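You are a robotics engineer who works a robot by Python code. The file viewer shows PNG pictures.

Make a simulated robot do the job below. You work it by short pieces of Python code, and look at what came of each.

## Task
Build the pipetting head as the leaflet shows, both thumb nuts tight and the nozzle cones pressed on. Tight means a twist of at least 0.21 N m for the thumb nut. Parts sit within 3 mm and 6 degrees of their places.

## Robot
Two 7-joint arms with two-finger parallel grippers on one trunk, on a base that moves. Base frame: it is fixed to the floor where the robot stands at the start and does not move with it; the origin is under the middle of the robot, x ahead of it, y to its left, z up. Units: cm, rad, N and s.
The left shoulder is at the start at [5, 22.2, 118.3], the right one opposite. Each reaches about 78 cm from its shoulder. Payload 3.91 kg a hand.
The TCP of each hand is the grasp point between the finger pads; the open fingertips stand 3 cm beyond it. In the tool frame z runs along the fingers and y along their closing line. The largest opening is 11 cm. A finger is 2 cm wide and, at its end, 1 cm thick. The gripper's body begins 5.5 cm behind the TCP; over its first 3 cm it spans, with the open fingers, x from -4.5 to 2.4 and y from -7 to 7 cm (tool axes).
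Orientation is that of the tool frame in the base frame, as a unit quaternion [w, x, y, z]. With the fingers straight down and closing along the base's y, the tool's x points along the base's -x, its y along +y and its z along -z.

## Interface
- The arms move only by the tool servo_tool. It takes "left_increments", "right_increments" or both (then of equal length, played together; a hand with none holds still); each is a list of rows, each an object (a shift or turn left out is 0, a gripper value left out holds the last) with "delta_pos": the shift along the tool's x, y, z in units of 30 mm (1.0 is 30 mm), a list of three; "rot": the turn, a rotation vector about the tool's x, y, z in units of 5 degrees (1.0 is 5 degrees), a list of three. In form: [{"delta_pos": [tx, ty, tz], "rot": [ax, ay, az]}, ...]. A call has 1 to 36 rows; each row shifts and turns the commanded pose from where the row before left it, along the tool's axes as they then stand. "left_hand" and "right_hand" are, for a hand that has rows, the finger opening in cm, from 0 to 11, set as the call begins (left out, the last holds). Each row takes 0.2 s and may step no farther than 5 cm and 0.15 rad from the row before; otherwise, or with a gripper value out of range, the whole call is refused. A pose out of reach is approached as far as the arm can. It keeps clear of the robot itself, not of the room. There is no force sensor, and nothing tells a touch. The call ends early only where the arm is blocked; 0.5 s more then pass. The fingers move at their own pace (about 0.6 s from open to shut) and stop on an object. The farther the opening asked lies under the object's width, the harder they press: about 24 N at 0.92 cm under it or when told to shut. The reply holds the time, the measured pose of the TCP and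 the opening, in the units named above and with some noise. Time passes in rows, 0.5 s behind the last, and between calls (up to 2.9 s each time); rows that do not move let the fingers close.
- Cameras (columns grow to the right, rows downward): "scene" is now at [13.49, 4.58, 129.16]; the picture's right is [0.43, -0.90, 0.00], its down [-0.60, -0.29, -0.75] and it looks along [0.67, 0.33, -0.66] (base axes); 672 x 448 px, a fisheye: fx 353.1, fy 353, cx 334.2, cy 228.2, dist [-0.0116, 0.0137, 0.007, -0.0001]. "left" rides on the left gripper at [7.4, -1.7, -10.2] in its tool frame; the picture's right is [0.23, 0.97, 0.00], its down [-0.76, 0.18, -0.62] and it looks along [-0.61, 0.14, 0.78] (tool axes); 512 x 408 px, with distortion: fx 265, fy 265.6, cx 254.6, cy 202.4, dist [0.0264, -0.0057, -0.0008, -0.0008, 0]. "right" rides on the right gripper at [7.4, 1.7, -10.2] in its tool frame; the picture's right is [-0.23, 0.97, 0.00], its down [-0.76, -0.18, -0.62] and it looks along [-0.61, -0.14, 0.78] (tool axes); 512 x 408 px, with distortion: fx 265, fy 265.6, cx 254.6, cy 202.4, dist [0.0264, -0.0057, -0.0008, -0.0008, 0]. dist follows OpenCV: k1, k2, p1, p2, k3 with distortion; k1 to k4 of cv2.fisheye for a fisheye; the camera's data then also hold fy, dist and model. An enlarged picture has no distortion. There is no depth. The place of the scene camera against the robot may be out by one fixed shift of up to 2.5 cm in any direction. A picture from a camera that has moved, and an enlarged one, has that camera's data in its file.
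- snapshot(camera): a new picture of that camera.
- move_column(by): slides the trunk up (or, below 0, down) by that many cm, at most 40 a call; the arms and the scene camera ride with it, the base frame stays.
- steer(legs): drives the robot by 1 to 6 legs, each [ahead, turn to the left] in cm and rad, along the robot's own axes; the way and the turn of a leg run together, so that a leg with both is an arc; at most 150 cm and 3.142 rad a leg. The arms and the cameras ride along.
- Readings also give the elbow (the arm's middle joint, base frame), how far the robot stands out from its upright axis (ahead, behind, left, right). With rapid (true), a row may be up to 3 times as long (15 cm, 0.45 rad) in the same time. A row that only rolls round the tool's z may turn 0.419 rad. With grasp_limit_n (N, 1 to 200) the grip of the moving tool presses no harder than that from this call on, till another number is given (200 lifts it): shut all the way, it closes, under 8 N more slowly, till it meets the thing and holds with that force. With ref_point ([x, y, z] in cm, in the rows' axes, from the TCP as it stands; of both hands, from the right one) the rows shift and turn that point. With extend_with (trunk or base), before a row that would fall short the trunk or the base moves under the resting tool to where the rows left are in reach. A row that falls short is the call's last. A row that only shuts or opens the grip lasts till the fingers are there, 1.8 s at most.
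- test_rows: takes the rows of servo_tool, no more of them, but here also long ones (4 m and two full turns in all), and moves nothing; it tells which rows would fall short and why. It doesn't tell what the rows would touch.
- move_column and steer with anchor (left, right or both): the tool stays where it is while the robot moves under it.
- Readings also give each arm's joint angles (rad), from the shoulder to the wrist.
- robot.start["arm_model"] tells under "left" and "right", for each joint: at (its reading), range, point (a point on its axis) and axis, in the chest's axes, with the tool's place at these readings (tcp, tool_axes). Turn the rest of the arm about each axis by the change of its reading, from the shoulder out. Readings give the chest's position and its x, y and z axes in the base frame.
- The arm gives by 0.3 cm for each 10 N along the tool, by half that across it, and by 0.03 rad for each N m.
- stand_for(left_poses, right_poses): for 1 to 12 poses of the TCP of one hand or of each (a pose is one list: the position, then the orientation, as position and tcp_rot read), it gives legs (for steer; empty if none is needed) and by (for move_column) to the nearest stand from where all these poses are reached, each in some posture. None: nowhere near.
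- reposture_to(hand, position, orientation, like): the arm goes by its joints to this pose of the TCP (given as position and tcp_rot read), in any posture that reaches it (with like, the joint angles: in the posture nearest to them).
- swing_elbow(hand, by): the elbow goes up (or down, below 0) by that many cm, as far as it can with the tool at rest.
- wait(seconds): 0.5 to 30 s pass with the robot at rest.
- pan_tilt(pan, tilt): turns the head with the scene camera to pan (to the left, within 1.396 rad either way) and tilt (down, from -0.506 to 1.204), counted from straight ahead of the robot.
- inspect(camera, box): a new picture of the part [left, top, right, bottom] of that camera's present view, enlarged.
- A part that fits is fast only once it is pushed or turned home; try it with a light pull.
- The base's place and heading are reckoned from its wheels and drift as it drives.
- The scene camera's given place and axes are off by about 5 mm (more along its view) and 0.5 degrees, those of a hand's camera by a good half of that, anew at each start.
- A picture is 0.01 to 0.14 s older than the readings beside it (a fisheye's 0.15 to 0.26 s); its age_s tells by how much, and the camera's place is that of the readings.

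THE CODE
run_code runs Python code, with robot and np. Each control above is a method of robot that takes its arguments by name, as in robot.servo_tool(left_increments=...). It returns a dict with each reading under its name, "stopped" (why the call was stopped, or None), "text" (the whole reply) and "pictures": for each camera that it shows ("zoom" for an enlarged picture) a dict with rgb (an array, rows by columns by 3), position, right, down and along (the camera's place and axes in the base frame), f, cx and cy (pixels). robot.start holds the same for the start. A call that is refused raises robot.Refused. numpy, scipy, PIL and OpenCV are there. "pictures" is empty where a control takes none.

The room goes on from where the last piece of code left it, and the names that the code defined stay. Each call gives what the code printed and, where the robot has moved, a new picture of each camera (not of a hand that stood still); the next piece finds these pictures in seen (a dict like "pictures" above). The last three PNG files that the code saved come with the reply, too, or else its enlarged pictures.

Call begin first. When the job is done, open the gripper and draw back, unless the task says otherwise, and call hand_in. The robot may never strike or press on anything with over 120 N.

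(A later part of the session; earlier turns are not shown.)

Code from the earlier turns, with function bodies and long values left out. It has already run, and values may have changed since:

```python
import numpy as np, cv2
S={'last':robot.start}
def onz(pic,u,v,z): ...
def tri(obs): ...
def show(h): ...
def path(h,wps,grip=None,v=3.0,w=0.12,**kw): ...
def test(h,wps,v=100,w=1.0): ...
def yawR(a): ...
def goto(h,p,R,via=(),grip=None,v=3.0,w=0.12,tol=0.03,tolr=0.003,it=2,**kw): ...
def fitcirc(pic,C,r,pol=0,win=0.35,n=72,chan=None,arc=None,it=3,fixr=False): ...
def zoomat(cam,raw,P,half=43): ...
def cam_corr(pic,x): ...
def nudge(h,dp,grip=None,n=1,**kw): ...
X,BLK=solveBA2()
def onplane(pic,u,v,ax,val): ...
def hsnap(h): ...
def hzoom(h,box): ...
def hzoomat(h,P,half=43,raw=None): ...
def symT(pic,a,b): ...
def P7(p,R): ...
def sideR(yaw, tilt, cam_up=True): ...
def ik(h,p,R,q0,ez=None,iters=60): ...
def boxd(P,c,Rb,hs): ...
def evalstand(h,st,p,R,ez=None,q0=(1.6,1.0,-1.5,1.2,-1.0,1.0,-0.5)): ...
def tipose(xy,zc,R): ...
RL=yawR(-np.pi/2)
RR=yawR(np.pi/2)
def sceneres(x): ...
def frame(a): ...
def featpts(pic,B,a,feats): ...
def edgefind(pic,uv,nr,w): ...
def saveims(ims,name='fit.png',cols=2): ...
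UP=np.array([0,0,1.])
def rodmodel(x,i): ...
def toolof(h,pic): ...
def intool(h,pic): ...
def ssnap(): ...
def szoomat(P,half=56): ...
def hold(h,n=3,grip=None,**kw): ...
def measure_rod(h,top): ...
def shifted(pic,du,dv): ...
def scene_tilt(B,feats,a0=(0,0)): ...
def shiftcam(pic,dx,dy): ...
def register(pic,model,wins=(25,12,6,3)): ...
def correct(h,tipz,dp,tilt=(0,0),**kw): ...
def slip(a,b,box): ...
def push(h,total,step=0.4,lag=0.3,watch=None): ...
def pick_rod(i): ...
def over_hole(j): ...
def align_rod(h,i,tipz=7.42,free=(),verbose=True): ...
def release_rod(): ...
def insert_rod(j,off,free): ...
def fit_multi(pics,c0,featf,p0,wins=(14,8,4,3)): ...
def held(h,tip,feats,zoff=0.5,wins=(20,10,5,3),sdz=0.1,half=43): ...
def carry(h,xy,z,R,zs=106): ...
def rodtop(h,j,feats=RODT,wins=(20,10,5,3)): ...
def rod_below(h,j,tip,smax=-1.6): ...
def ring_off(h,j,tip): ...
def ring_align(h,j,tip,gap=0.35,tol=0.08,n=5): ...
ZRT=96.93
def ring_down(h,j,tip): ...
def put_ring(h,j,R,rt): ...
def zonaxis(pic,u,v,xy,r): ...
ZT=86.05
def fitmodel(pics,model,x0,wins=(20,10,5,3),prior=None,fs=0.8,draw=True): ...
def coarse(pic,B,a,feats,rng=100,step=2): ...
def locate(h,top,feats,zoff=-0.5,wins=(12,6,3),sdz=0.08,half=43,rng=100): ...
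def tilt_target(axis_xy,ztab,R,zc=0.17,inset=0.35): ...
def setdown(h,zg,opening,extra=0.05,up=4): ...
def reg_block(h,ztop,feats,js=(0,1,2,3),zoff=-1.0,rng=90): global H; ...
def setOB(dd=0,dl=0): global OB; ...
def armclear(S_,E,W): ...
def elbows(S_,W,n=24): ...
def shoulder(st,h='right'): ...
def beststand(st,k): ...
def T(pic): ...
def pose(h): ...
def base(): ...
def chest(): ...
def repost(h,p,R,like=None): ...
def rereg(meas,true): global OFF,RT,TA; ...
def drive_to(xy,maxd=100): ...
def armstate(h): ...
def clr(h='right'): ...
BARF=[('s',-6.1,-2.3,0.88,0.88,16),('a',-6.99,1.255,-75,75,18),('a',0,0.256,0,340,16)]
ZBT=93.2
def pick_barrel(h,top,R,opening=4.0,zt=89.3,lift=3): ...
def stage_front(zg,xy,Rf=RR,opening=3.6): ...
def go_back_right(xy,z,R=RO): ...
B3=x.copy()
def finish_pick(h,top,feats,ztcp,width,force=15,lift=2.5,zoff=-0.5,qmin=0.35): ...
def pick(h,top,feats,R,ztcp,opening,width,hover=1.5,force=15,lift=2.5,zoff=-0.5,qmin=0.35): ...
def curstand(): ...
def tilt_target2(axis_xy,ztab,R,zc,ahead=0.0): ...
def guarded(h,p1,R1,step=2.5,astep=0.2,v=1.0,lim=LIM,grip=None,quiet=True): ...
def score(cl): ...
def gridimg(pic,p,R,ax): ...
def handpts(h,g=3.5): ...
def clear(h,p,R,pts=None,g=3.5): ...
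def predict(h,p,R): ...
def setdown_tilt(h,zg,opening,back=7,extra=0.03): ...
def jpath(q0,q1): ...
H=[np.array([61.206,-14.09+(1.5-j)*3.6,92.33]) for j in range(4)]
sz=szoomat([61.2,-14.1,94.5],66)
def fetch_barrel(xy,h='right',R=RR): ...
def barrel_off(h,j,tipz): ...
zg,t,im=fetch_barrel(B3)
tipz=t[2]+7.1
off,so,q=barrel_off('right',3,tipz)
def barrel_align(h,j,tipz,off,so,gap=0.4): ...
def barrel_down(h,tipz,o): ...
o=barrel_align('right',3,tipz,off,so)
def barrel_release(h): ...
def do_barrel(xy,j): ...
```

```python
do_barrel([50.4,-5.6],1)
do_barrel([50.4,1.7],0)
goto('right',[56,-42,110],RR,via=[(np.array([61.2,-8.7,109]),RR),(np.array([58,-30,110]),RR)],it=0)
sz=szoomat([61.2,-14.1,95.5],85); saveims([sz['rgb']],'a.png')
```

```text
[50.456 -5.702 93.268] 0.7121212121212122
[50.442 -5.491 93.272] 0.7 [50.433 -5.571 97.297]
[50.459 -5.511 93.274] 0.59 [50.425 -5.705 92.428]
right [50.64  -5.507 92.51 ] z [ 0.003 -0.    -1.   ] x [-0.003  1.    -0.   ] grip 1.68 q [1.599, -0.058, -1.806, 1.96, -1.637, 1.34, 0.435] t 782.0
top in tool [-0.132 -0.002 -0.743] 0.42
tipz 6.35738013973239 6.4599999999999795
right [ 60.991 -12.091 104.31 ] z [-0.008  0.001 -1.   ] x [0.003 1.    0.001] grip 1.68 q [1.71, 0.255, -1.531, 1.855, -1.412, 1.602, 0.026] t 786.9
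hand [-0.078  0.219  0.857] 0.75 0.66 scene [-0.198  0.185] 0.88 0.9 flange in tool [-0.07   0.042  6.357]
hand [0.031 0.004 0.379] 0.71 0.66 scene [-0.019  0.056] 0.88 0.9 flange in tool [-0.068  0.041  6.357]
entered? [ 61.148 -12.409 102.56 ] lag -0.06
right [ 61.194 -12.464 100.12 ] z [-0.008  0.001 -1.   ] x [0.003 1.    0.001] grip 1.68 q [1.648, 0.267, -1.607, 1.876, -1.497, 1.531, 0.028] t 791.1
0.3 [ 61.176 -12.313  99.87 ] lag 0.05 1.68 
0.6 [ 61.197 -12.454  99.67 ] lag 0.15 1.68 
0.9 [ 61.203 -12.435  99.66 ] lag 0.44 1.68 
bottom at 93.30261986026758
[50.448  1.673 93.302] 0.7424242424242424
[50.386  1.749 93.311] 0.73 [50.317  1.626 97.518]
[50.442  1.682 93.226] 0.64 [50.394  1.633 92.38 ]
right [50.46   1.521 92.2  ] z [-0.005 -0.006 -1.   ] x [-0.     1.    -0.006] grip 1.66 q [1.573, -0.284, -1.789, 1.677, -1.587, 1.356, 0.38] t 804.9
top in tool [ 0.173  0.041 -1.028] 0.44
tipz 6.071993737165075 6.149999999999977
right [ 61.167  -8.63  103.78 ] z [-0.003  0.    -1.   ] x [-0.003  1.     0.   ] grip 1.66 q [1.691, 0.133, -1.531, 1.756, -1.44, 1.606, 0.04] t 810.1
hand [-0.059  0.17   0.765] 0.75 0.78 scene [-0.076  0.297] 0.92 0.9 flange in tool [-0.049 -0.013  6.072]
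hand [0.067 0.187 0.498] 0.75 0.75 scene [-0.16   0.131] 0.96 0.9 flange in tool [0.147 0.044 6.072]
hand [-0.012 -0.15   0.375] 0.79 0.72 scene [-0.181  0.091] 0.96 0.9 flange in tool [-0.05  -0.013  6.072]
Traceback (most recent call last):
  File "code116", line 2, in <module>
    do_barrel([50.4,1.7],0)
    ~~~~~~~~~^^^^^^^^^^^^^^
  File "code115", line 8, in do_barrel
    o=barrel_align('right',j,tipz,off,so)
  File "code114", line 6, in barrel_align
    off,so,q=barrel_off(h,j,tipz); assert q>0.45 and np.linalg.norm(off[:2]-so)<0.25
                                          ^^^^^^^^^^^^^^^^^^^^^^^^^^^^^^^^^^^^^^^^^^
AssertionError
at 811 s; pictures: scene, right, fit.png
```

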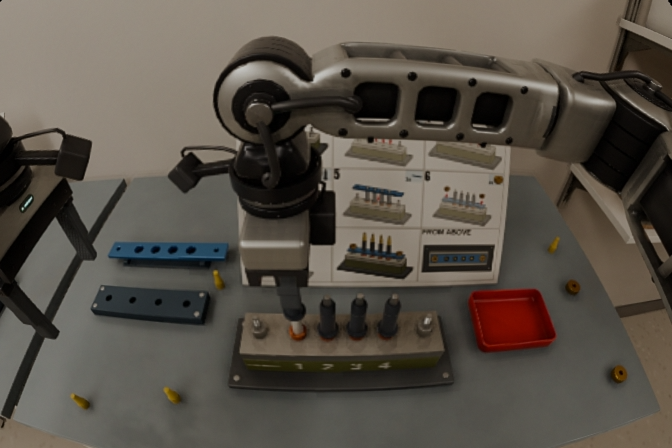

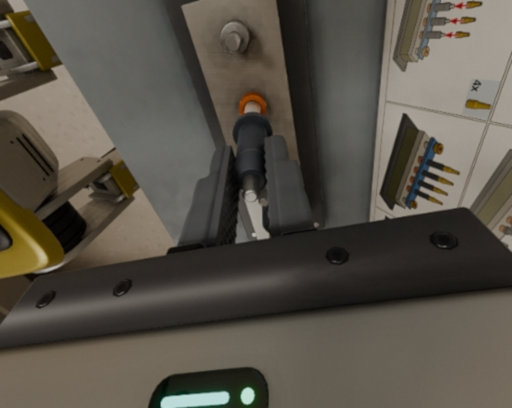

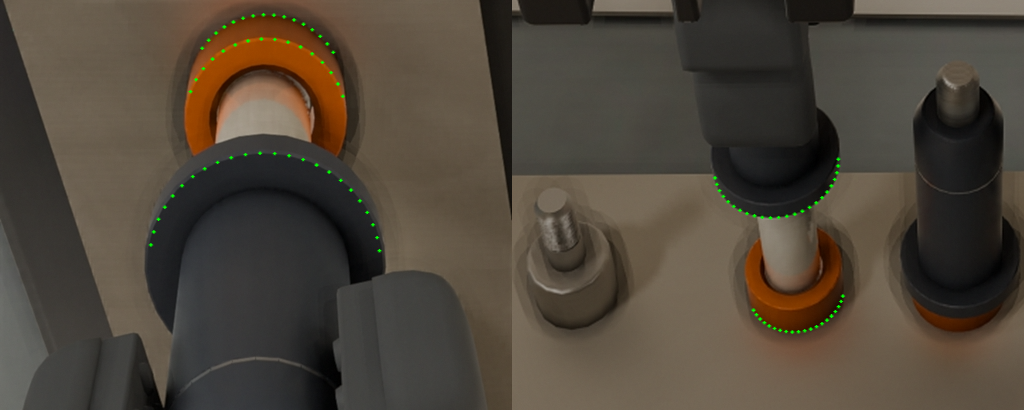

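```python
tipz=6.12
nudge('right',[-0.02,-0.06,0])
zb=barrel_down('right',tipz,np.array([0,0,0.36]))
assert abs(zb-93.35)<0.25
barrel_release('right')
goto('right',[56,-42,110],RR,via=[(np.array([61.2,-8.7,109]),RR),(np.array([58,-30,110]),RR)],it=0)
sz=szoomat([61.2,-14.1,95.5],85); saveims([sz['rgb']],'a.png')
```

```text
entered? [ 61.117  -9.011 102.25 ] lag 0.02
right [ 61.204  -8.964 100.1  ] z [-0.003  0.    -1.   ] x [-0.003  1.     0.   ] grip 1.66 q [1.628, 0.148, -1.593, 1.78, -1.517, 1.546, 0.044] t 815.2
0.3 [61.298 -8.929 99.61 ] lag -0.19 1.66 
0.6 [61.215 -8.926 99.6  ] lag 0.1 1.66 
0.9 [61.203 -8.932 99.59 ] lag 0.39 1.66 
bottom at 93.46999999999997
at 825 s; pictures: scene, right, a.png
```

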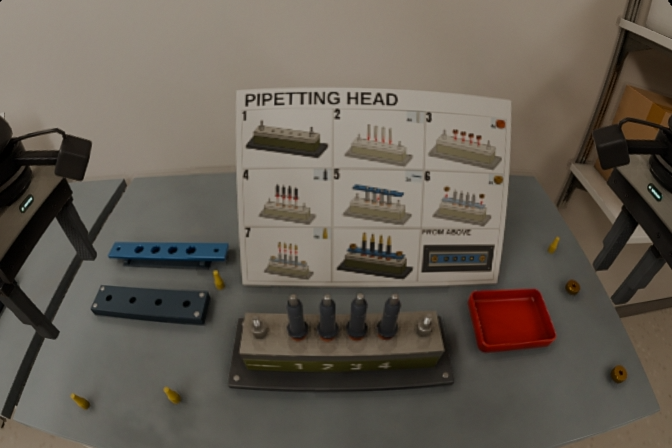

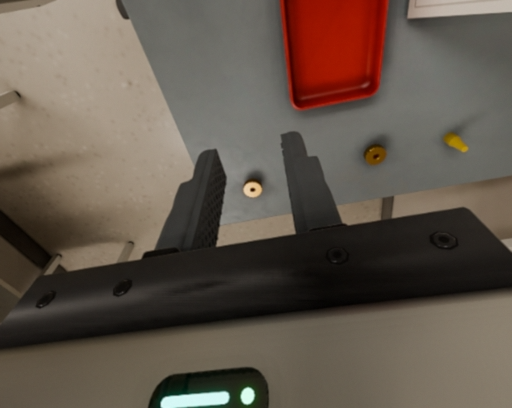

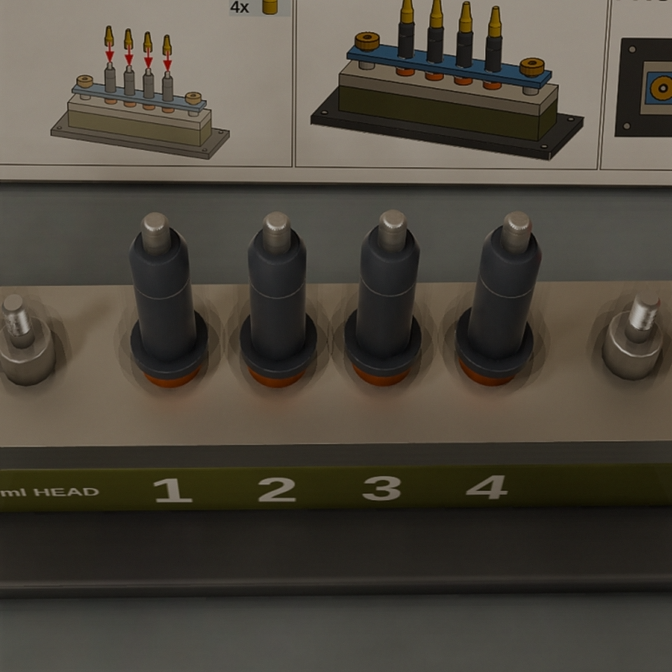

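```python
sr=ssnap(); print([onz(sr,*u,88.4) for u in [(119,250),(139,250),(192,251),(216,251)]])
goto('left',[78.5,14,101],RL,via=[(np.array([70,16,106.]),RL)],grip=9,v=2,it=0); show('left'); clr('left')
PA=hsnap('left'); PAz=hzoom('left',[150,0,350,160]); PAy=hzoom('left',[150,90,350,250])
goto('left',[76,24,100],RL,v=2,it=0); show('left')
PB=hsnap('left'); PBz=hzoom('left',[120,0,320,160])
saveims([PAz['rgb'],PAy['rgb'],PBz['rgb'],szoomat([79,16,88],66)['rgb'][130:540,80:592]])
```

```text
[array([79.314, 26.942, 88.4  ]), array([79.413, 22.343, 88.4  ]), array([79.353, 11.322, 88.4  ]), array([79.407,  6.816, 88.4  ])]
left [ 78.454  14.194 100.78 ] z [-0.    -0.003 -1.   ] x [-0.003 -1.     0.003] grip 8.98 q [1.522, 0.803, -1.454, 1.408, -1.616, 1.646, -0.958] t 828.1
elbow [ 53.9  29.2 117.7] {'leaf': 5.8, 'foot': 16.9, 'wedge': 12.5, 'wall': 21.3, 'shelf': 79.7, 'tray': 44.6, 'table': 20.2}
left [ 76.065  23.812 100.2  ] z [ 0.002  0.007 -1.   ] x [-0.003 -1.    -0.007] grip 8.98 q [1.496, 1.025, -1.438, 1.433, -1.623, 1.632, -1.155] t 829.6
at 830 s; pictures: scene, left, fit.png
```

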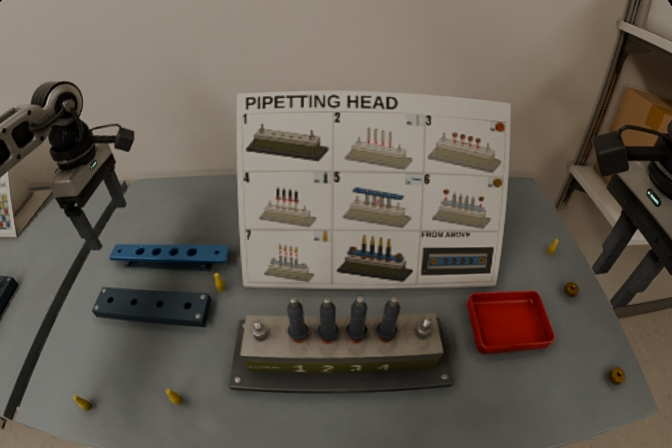

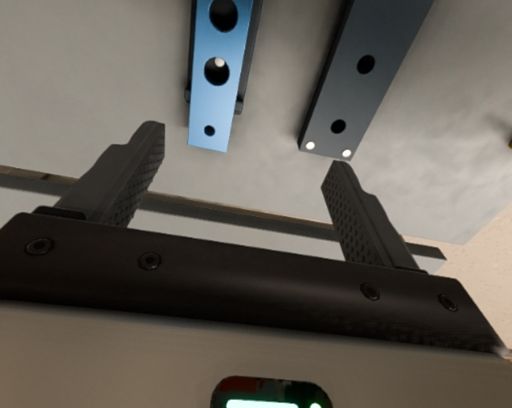

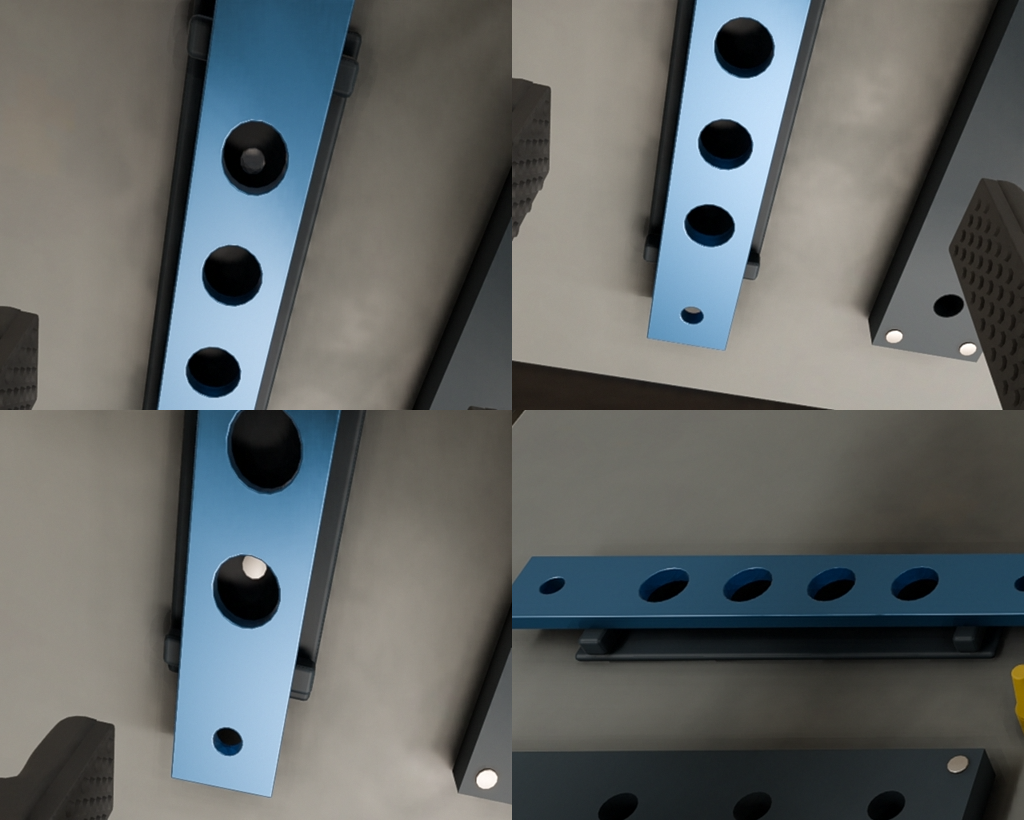

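```python
t1=tri([(PAy,709-512,225),(PBz,246,591-410)]); t2=tri([(PAy,692-512,315),(PBz,228,741-410)]); t3=tri([(PAy,647-512,337),(PBz,172,777-410)]); t4=tri([(PAy,725-512,350),(PBz,271,796-410)])
print(t1,t2,t3,t4,sep='\n'); ZP=np.mean([t[0][2] for t in (t1,t2,t3,t4)])
hs=[]
for pic,u,v in [(PAz,255,157),(PAy,744-512,47),(PAy,725-512,144),(PAy,709-512,225)]:
    c,r_,q=fitcirc(pic,onz(pic,u,v,ZP),0.95,-0+1,win=0.25,it=4); print(c,r_,q); hs.append(c)
print(fitcirc(PAy,onz(PAy,692-512,315,ZP),0.47,1,win=0.2,it=4))
hs=np.array(hs); PC=hs.mean(0); PANG=-np.polyfit(hs[:,1],hs[:,0],1)[0]; print(PC,PANG,np.diff(hs[:,1]))
x,q,ims=fitmodel([PAy],lambda x,i:(hs[3],UP,[('a',-x[0],x[1],130,230,20)]),[0.8,0.95],wins=(5,3),prior=lambda x:(x[1]-0.95)/0.02); print(x,q); saveims(ims)
```

```text
(array([79.144, 22.467, 87.747]), [0.05326059414597073, 0.05326059414596143])
(array([79.109, 27.409, 87.718]), [0.0494376576445537, 0.049437657644555946])
(array([80.936, 29.278, 87.628]), [0.04609026619241491, 0.04609026619241268])
(array([77.302, 29.151, 87.788]), [0.0573410384493391, 0.057341038449350665])
[79.087 11.451 87.72 ] 1.0258254777881621 0.9722222222222222
[79.088 15.127 87.72 ] 1.0228969225529425 0.9583333333333334
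[79.086 18.807 87.72 ] 1.0180159138993023 0.8888888888888888
[79.079 22.494 87.72 ] 1.0139243520103136 0.9444444444444444
(array([79.071, 27.38 , 87.72 ]), np.float64(0.5048261041492972), 0.7916666666666666)
[79.085 16.97  87.72 ] 0.000707990020502587 [3.677 3.68  3.686]
[0.727 0.952] 1.0
at 830 s; pictures: fit.png
```

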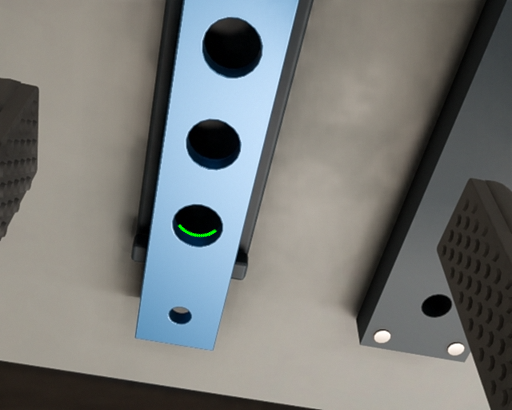

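```python
ZP=88.23
def plate_fit(h,C,ang,js=(0,1,2,3),z=None,r=0.995,half=62,rng=40,sdz=0.15):
    """holes j=0 (left) .. 3 (right); returns centre, angle"""
    C=np.array(C,float); raw=hsnap(h); pics=[]
    def hp(x,j): return np.r_[x[:3]]+(1.5-j)*3.6*np.array([-np.sin(x[3]),np.cos(x[3]),0])
    x0=np.r_[C,ang]
    for j in js: pics.append(hzoomat(h,hp(x0,j),43,raw))
    F=[('a',0,r,0,350,30)]
    c=coarse(pics[0],hp(x0,js[0]),UP,F,rng); x0[:3]+=c-hp(x0,js[0])
    x,q,ims=fitmodel(pics,lambda x,i:(hp(x,js[i]),UP,[('a',0,x[4],0,350,30)]),np.r_[x0,r],wins=(12,6,3),prior=lambda x:np.r_[(x[2]-C[2])/sdz,(x[4]-r)/0.03])
    p,R=toolof(h,pics[0]); return x,q,ims,p,R
goto('left',[79.1,16.75,94],RL,via=[(np.array([79.1,16.75,99]),RL)],grip=6.0,v=1.5,it=1); show('left')
x,q,ims,p,R=plate_fit('left',[79.1,16.75,ZP],0,js=(2,1,3),rng=70); print(x,q,p,R[:,0]); saveims(ims)
```

```text
left [79.068 16.88  93.98 ] z [ 0.006  0.002 -1.   ] x [ 0.004 -1.    -0.002] grip 6.02 q [1.389, 0.824, -1.468, 1.344, -1.686, 1.511, -1.038] t 832.5
[79.126 16.845 88.129 -0.     1.012] 0.7222222222222222 [79.019 16.87  93.888] [ 0.005 -1.    -0.002]
at 832 s; pictures: scene, left, fit.png
```

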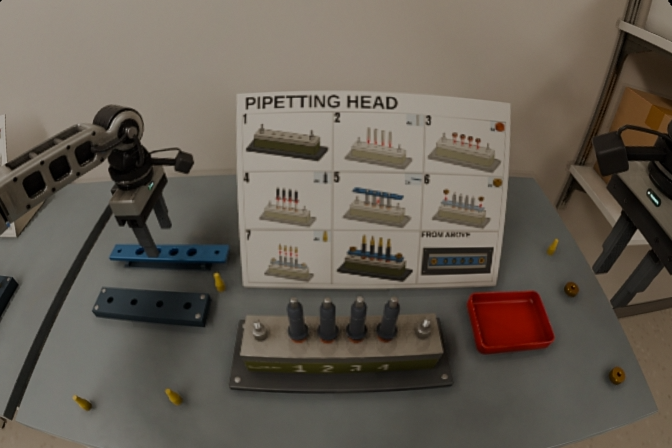

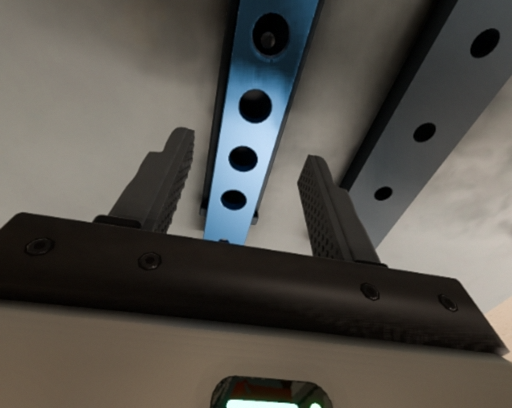

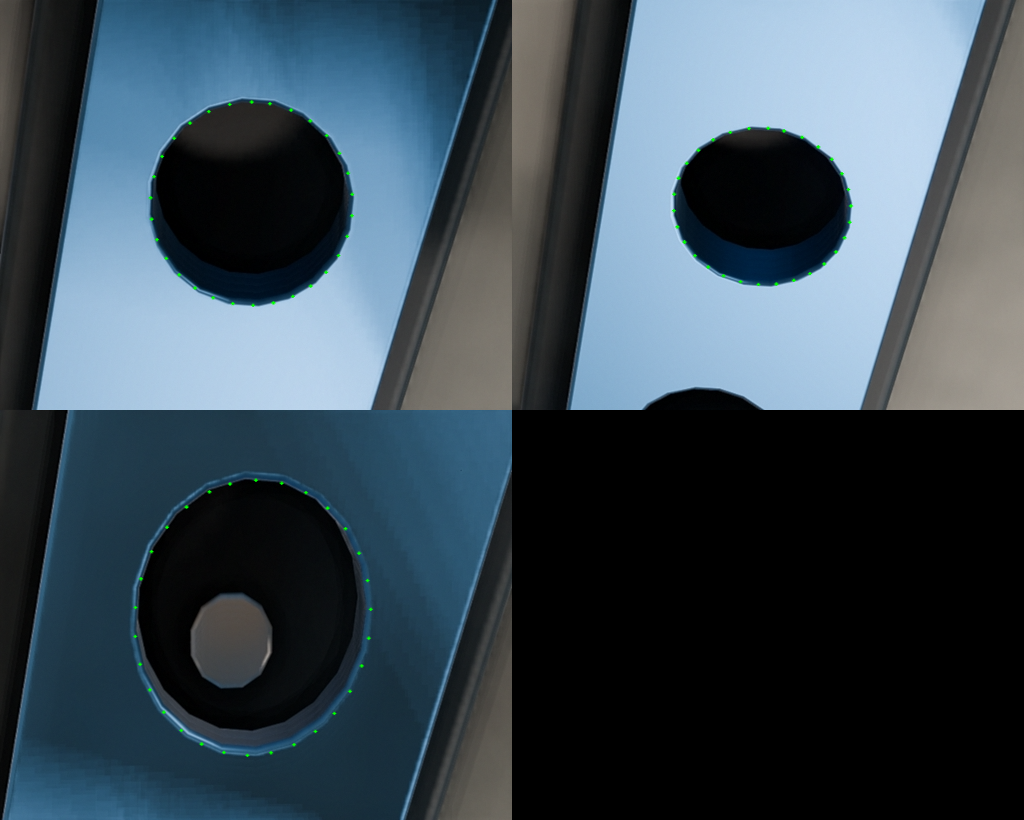

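```python
nudge('left',[x[0]-p[0],x[1]-p[1],(x[2]-1.15+3)-p[2]],n=5); show('left')
hold('left',6,grip=0,grasp_limit_n=200); show('left'); zg=pose('left')[0][2]
assert 3.2<S['last']['left_grip_width']<3.8
nudge('left',[0,0,1.0],n=4); nudge('left',[0,0,4.0],n=4); show('left')
def plate_held(h,x0,js=(3,2,1,0)):
    """plate in the tool frame: x0 = centre(3), yaw, pitch; hole j at +x for j=3"""
    raw=intool(h,hsnap(h))
    def hp(x,j): return np.array(x[:3])+(j-1.5)*3.6*np.array([np.cos(x[3]),np.sin(x[3]),x[4]])
    pics=[intool(h,cam_corr(zoomat(h,raw,hp(x0,j),43),X[h])) for j in js]
    def F(j): return [('a',0,1.012,0,350,30)] if j>=2 else [('a',0,1.012,-50,50,12),('a',0,1.012,130,230,12)]
    x,q,ims=fitmodel(pics,lambda x,i:(hp(x,js[i]),np.array([x[4],0,-1.]),F(js[i])),x0,wins=(15,7,3),prior=lambda x:np.r_[(x[2]-x0[2])/0.2,x[4]/0.02])
    return x,q,ims
PH,q,ims=plate_held('left',np.array([0,0,1.85,0,0])); print(PH,q); saveims(ims)
```

```text
left [79.174 16.849 90.06 ] z [ 0.003  0.002 -1.   ] x [ 0.004 -1.    -0.002] grip 6.02 q [1.323, 0.801, -1.485, 1.3, -1.716, 1.433, -1.052] t 833.8
left [79.198 16.863 90.03 ] z [ 0.006  0.002 -1.   ] x [ 0.004 -1.    -0.002] grip 3.58 q [1.323, 0.799, -1.485, 1.3, -1.716, 1.433, -1.052] t 835.6
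left [79.1   16.777 95.   ] z [ 0.006  0.002 -1.   ] x [ 0.004 -1.    -0.002] grip 3.58 q [1.403, 0.826, -1.454, 1.351, -1.682, 1.538, -1.033] t 837.9
[ 0.016  0.023  1.808  0.002 -0.001] 0.6203703703703703
at 838 s; pictures: scene, left, fit.png
```

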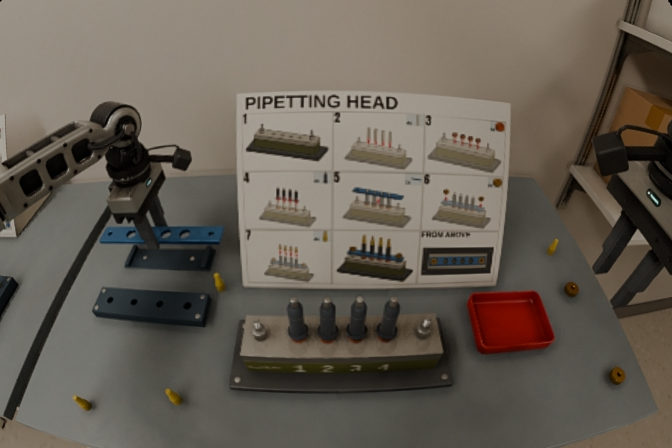

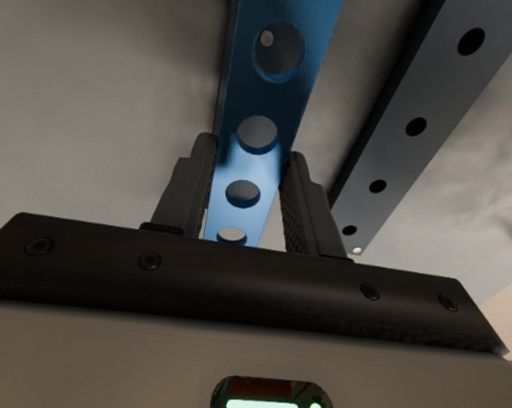

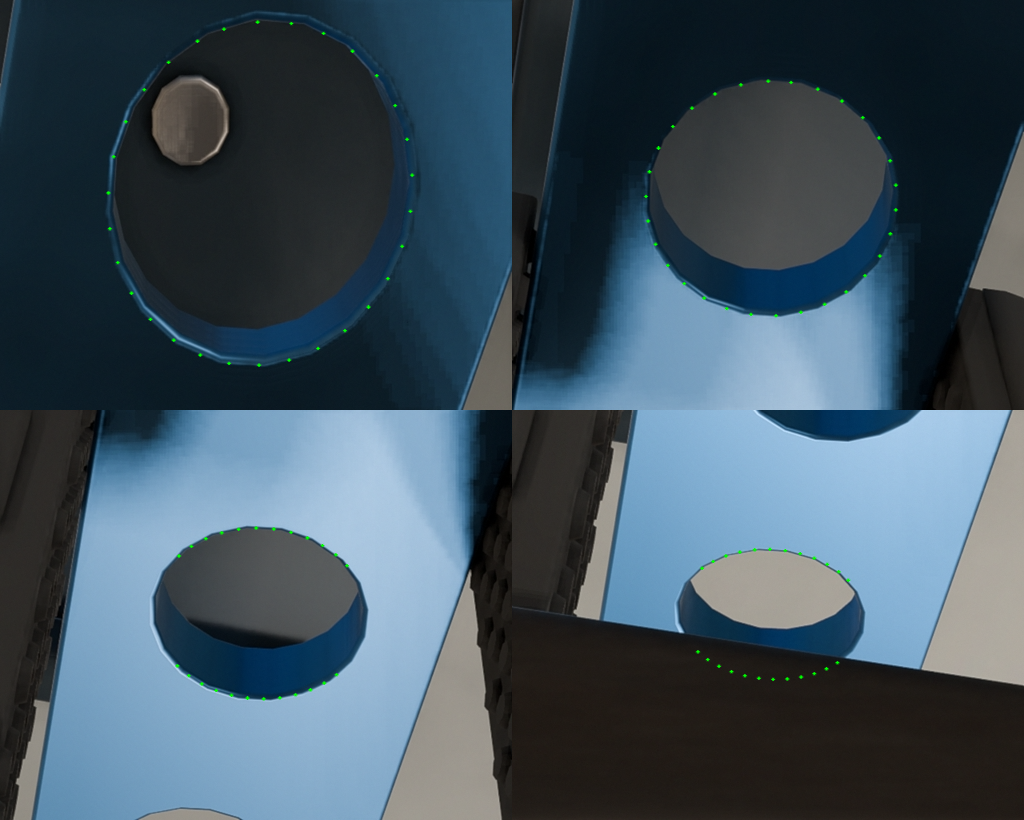

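```python
C0=np.array([61.206,-14.09]); RP=yawR(-np.pi/2+0.002)
wps=[(np.array([70,17,101.]),RL),(np.array([61.2,15,107.]),RL),(np.array([C0[0],C0[1],107.]),RP)]
t=test('left',wps+[(np.r_[C0,96.3],RP)],v=3,w=0.2); print(t); assert 'every' in t
path('left',wps,v=1.8); goto('left',np.r_[C0,104.0],RP,v=0.8,it=2); show('left')
ZN=100.45
def nipples(h,js=(3,2,1)):
    raw=hsnap(h); out={}; ims=[]
    for j in js:
        z_=hzoomat(h,np.r_[H[j][:2],ZN],43,raw); F=[('a',0,0.256,0,340,18)]
        c=coarse(z_,np.r_[H[j][:2],ZN],UP,F,45)
        x,q,im=fitmodel([z_],lambda x,i:(np.r_[x,ZN],UP,F),c[:2],wins=(5,3)); ims.append(im[0]); p,R=toolof(h,z_)
        hole=p+R@(PH[:3]+(j-1.5)*3.6*np.array([1,PH[3],0])); out[j]=hole[:2]-x; print(j,x,round(q,2),'hole-nipple',out[j],'z',round(hole[2],2))
    return out,ims
o,ims=nipples('left',(3,2)); sz=szoomat(np.r_[C0,98],105); saveims(ims); saveims([sz['rgb']],'a.png')
```

```text
every row is in reach
left [ 61.148 -14.108 104.02 ] z [ 0.002  0.004 -1.   ] x [ 0.003 -1.    -0.004] grip 3.58 q [1.639, 0.253, -1.471, 1.866, -1.477, 1.665, 0.066] t 846.5
3 [ 61.013 -19.526] 0.33 hole-nipple [0.034 0.03 ] z 102.3
2 [ 61.165 -15.933] 0.33 hole-nipple [-0.121  0.037] z 102.32
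at 847 s; pictures: scene, left, fit.png, a.png
```

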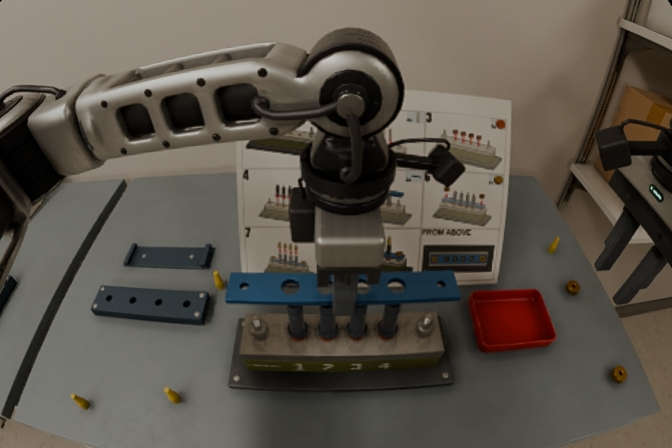

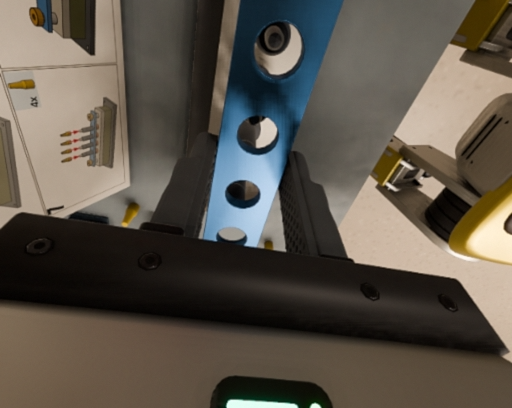

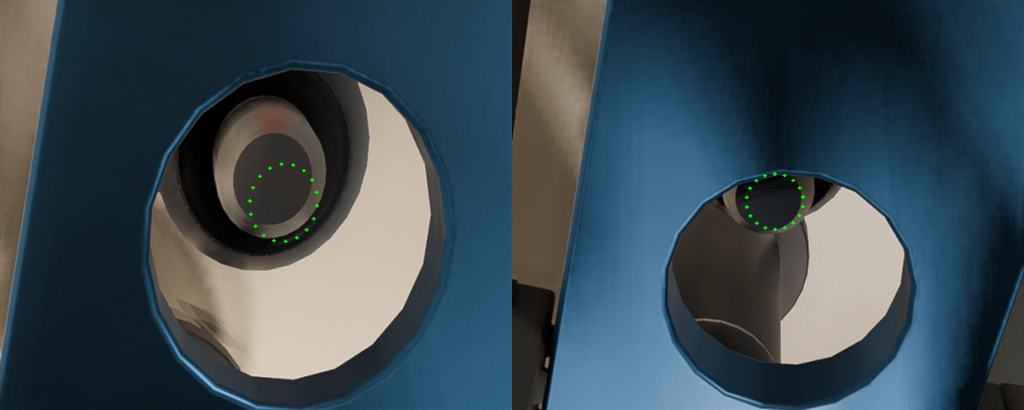

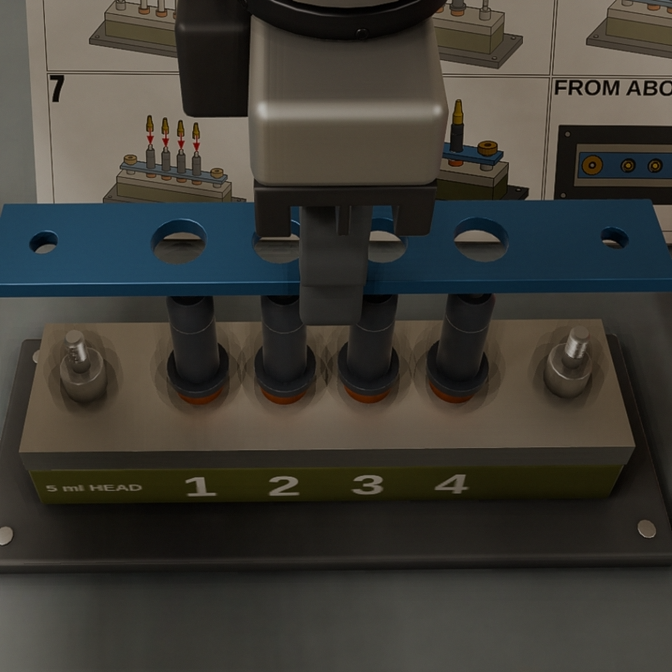

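```python
nudge('left',[0.08,0,-1.9],n=5); show('left')
raw=hsnap('left'); zs_=[hzoomat('left',np.r_[H[j][:2],ZN],43,raw) for j in (3,2,1)]
sA=szoomat(np.r_[61.2,-6.5,98.5],56); sB=szoomat(np.r_[61.2,-21.7,98.5],56)
saveims([z_['rgb'] for z_ in zs_]); saveims([sA['rgb'],sB['rgb']],'a.png')
```

```text
left [ 61.209 -14.147 102.08 ] z [ 0.002  0.004 -1.   ] x [ 0.003 -1.    -0.004] grip 3.58 q [1.606, 0.255, -1.503, 1.871, -1.517, 1.637, 0.063] t 847.8
at 848 s; pictures: scene, left, fit.png, a.png
```

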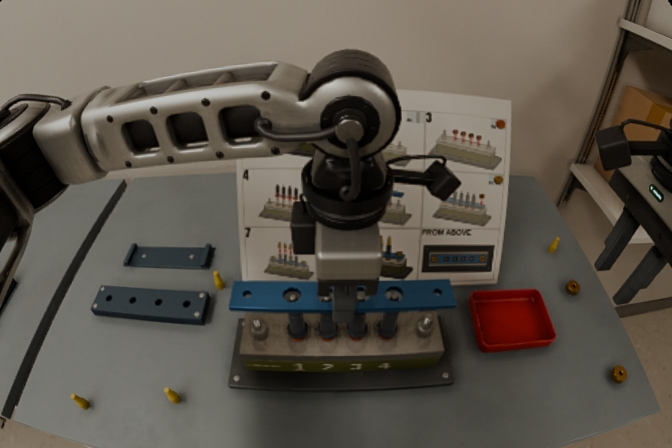

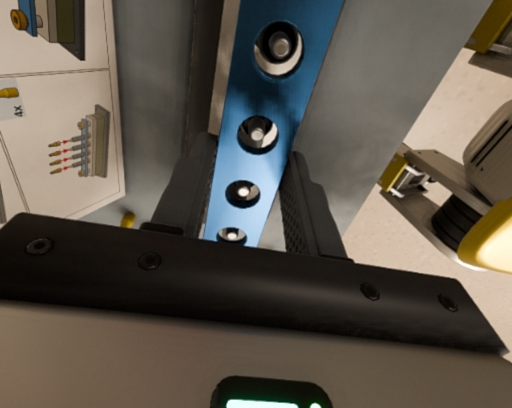

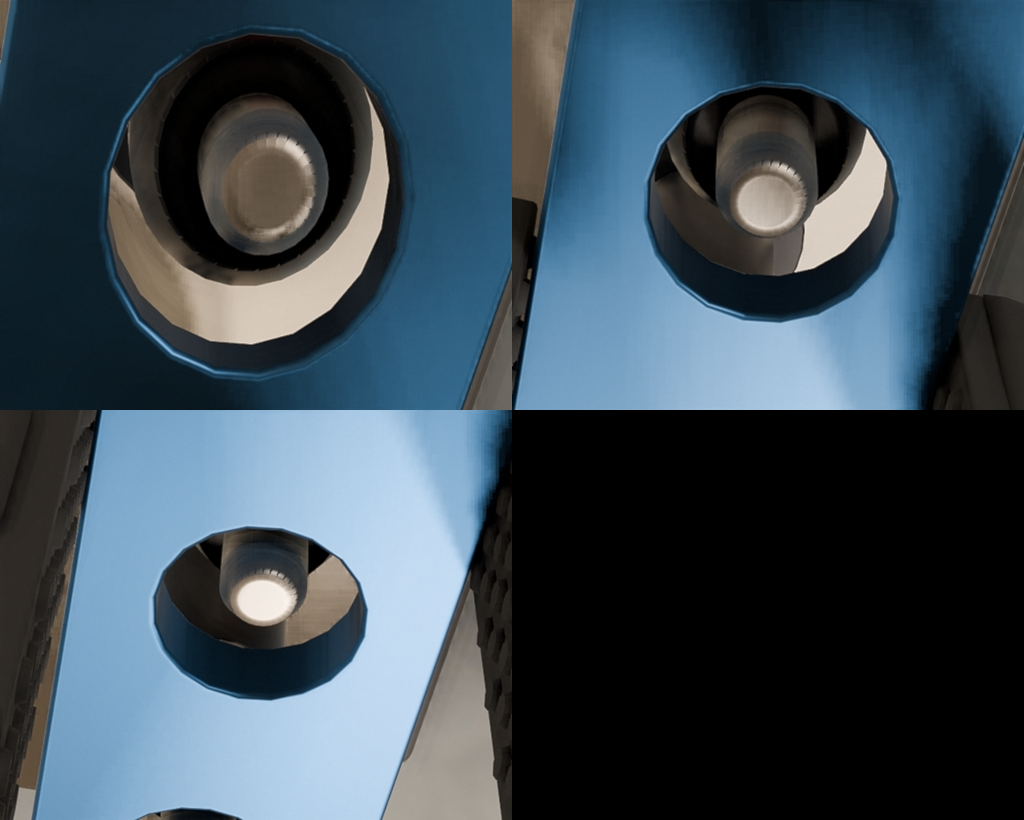

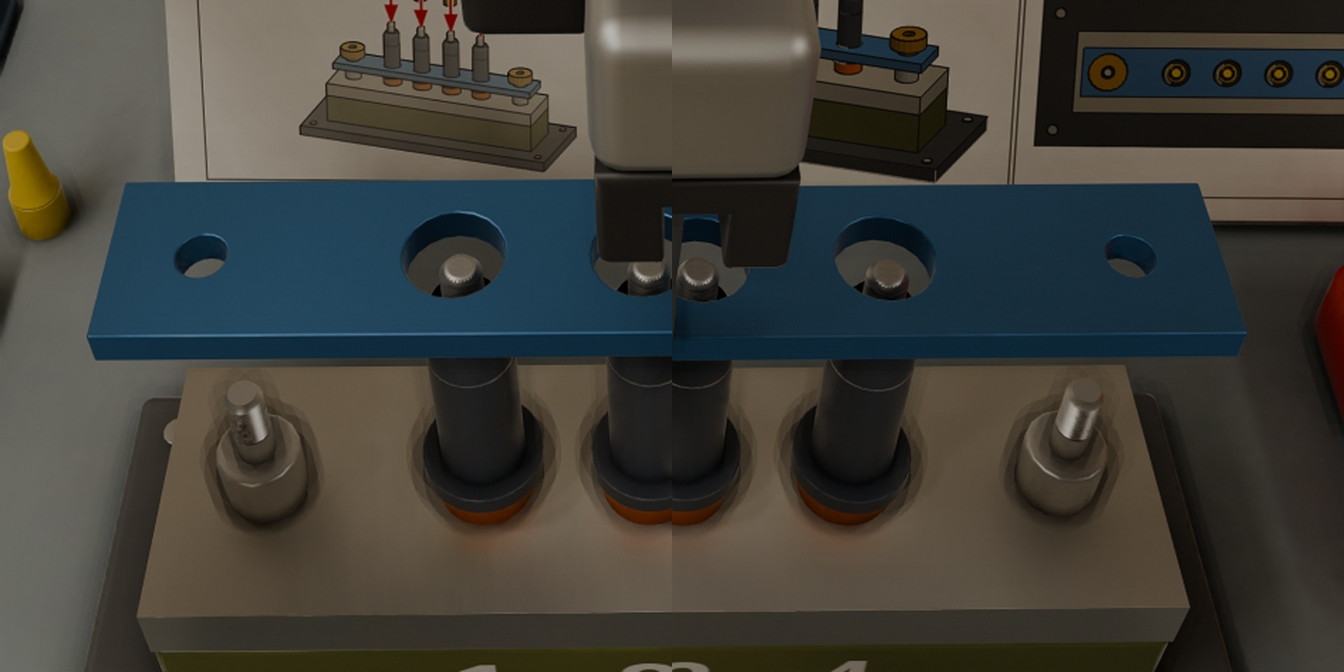

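```python
nudge('left',[-0.05,-0.06,-0.2]); p=push('left',1.5,step=0.5,lag=0.3)
if p[2]<100.7:
    nudge('left',[0,0,99.3-p[2]],n=5); show('left')
x,q,ims=plate_held('left',PH,js=(3,2)); print(x,q)
sA=szoomat(np.r_[61.2,-5,96],56); sB=szoomat(np.r_[61.2,-23.2,96],56)
saveims([sA['rgb'],sB['rgb']],'a.png')
```

```text
0.5 [ 61.263 -14.069 101.43 ] lag -0.01 3.58 
1.0 [ 61.122 -14.09  100.89 ] lag -0.05 3.58 
1.5 [ 61.089 -13.882 100.43 ] lag -0.01 3.58 
left [ 61.137 -14.073  99.28 ] z [ 0.002  0.004 -1.   ] x [ 0.004 -1.    -0.004] grip 3.58 q [1.559, 0.258, -1.548, 1.878, -1.578, 1.595, 0.065] t 852.1
[ 0.056 -0.034  1.526  0.017  0.03 ] 0.43333333333333335
at 852 s; pictures: scene, left, a.png
```

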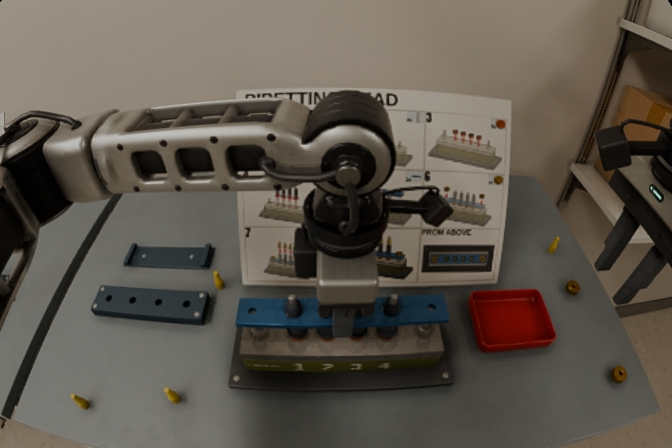

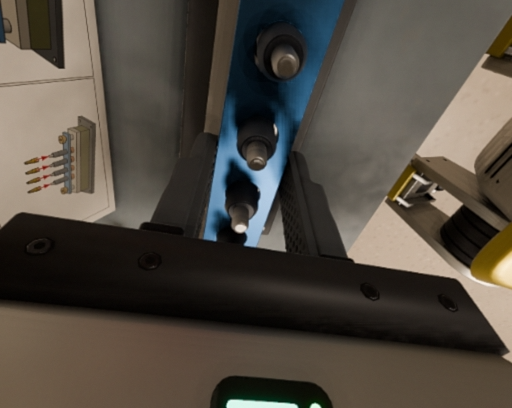

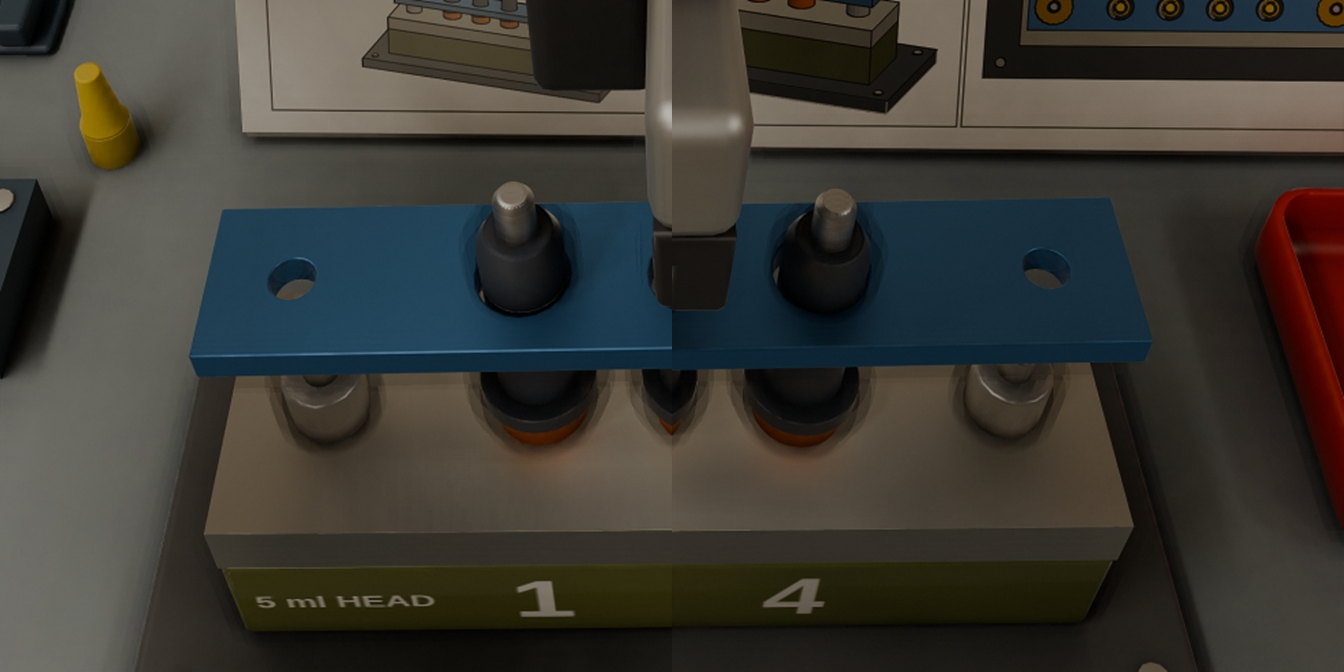

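```python
def stud_off(zp):
    out=[];ims=[]
    for l in (-14.09+10.2,-14.09-10.2):
        s_=szoomat([61.2,l,95],56)
        F1=[('a',0,0.49,0,340,24)]; c=coarse(s_,[61.2,l,zp],UP,F1,25)
        x1,q1,_=fitmodel([s_],lambda x,i:(np.r_[x[:2],zp],UP,[('a',0,x[2],0,340,24)]),[c[0],c[1],0.49],wins=(4,3))
        F2=[('a',0.02,0.9,-80,80,20),('s',0.1,0.9,0.9,0.9,6)]; c=coarse(s_,[61.2,l,92.33],UP,F2,20)
        x2,q2,_=fitmodel([s_],lambda x,i:(np.r_[x[:2],92.33],UP,[('a',0.02,x[2],-80,80,20),('s',0.1,0.9,x[2],x[2],6)]),[c[0],c[1],0.9],wins=(4,3))
        _,_,im=fitmodel([s_],lambda x,i:[(np.r_[x1[:2]+x,zp],UP,F1),(np.r_[x2[:2],92.33],UP,F2)],[0,0],wins=(1,))
        print(x1,round(q1,2),x2,round(q2,2),'off',x1[:2]-x2[:2]); out.append(x1[:2]-x2[:2]); ims.append(im[0][130:540,80:592])
    saveims(ims); return out
o=stud_off(pose('left')[0][2]-1.81)
```

```text
[61.021 -3.771  0.496] 1.0 [60.851 -3.873  0.915] 0.78 off [0.169 0.102]
[ 61.193 -24.316   0.5  ] 0.92 [ 61.149 -24.353   0.884] 0.88 off [0.044 0.036]
at 852 s; pictures: fit.png
```

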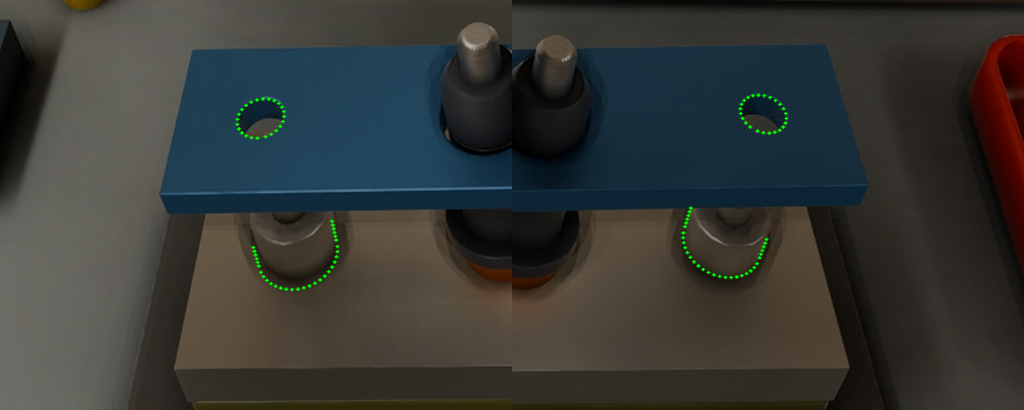

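```python
nudge('left',[0,-0.06,0]); p=push('left',3.6,step=0.4,lag=0.3); print('plate bottom',p[2]-2.58); show('left')
sA=szoomat(np.r_[61.2,-5,95],56); sB=szoomat(np.r_[61.2,-23.2,95],56)
saveims([sA['rgb'],sB['rgb']],'a.png')
```

```text
0.4 [ 61.179 -14.179  98.9  ] lag 0.04 3.58 
0.8 [ 61.13  -14.061  98.64 ] lag 0.18 3.58 
1.2 [ 61.223 -14.099  98.11 ] lag 0.05 3.58 
1.6 [ 61.202 -14.134  97.76 ] lag 0.1 3.58 
2.0 [ 61.175 -14.085  97.33 ] lag 0.07 3.58 
2.4 [ 61.247 -14.054  96.91 ] lag 0.05 3.58 
2.8 [ 61.291 -14.046  96.51 ] lag 0.05 3.58 
3.2 [ 61.198 -14.112  96.3  ] lag 0.24 3.6 
3.6 [ 61.198 -14.112  96.3  ] lag 0.64 3.58 
plate bottom 93.71999999999997
left [ 61.198 -14.112  96.3  ] z [ 0.005  0.006 -1.   ] x [ 0.004 -1.    -0.006] grip 3.58 q [1.51, 0.253, -1.599, 1.869, -1.646, 1.553, 0.061] t 859.0
at 859 s; pictures: scene, left, a.png
```

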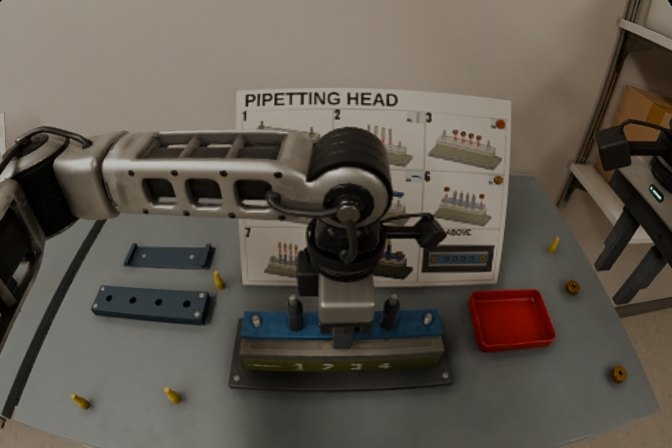

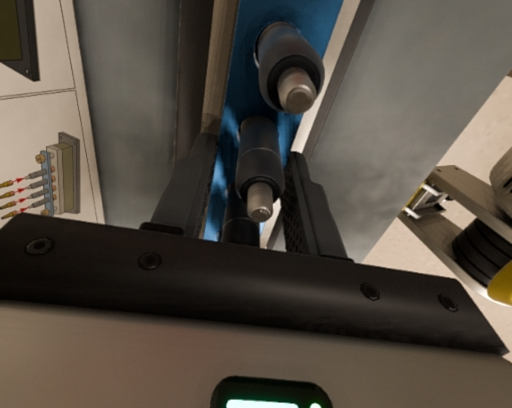

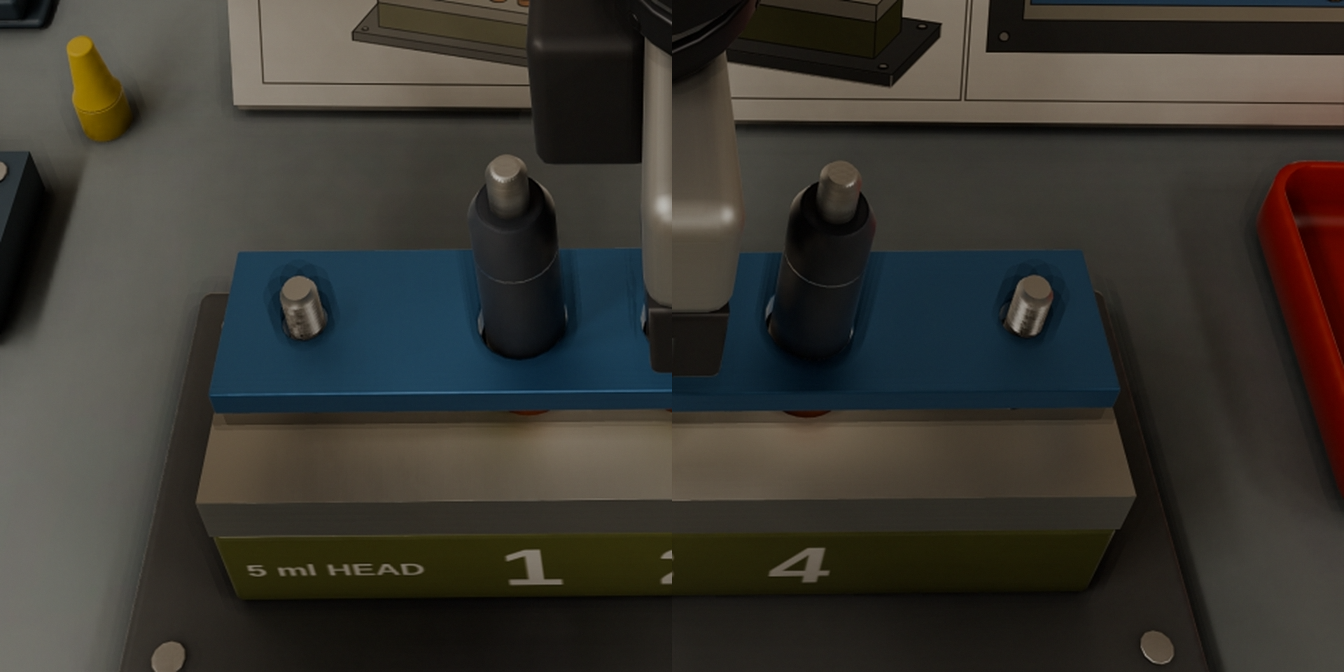

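```python
show('left'); show('right')
```

```text
left [ 61.198 -14.112  96.3  ] z [ 0.005  0.006 -1.   ] x [ 0.004 -1.    -0.006] grip 3.58 q [1.51, 0.253, -1.599, 1.869, -1.646, 1.553, 0.061] t 859.0
right [ 55.88  -41.746 110.06 ] z [ 0.001 -0.004 -1.   ] x [-0.004  1.    -0.004] grip 3.35 q [1.719, 1.328, -1.281, 2.286, -1.253, 1.873, -0.576] t 859.0
at 859 s; pictures: none, as the robot has not moved
```

```python
nudge('left',[0,0,0.5],n=2); show('left')
hold('left',3,grip=4.2); show('left'); hold('left',3,grip=5.5); show('left')
nudge('left',[0,0,2.0],n=3); show('left')
nudge('left',[0,0,10],n=6); show('left')
```

```text
left [ 61.157 -14.111  96.3  ] z [ 0.005  0.006 -1.   ] x [ 0.004 -1.    -0.006] grip 3.58 q [1.51, 0.255, -1.599, 1.871, -1.642, 1.555, 0.063] t 859.7
left [ 61.152 -14.13   96.19 ] z [ 0.005  0.006 -1.   ] x [ 0.004 -1.    -0.006] grip 4.2 q [1.506, 0.255, -1.602, 1.873, -1.648, 1.552, 0.065] t 860.7
left [ 61.164 -14.123  96.2  ] z [ 0.005  0.006 -1.   ] x [ 0.004 -1.    -0.006] grip 5.46 q [1.506, 0.255, -1.602, 1.873, -1.648, 1.552, 0.065] t 861.7
left [ 61.141 -14.023  98.27 ] z [ 0.004  0.005 -1.   ] x [ 0.003 -1.    -0.005] grip 5.46 q [1.541, 0.257, -1.566, 1.878, -1.604, 1.583, 0.066] t 862.6
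left [ 61.124 -14.08  108.29 ] z [ 0.002  0.007 -1.   ] x [ 0.003 -1.    -0.007] grip 5.46 q [1.705, 0.239, -1.401, 1.824, -1.395, 1.737, 0.054] t 864.2
at 864 s; pictures: scene, left
```

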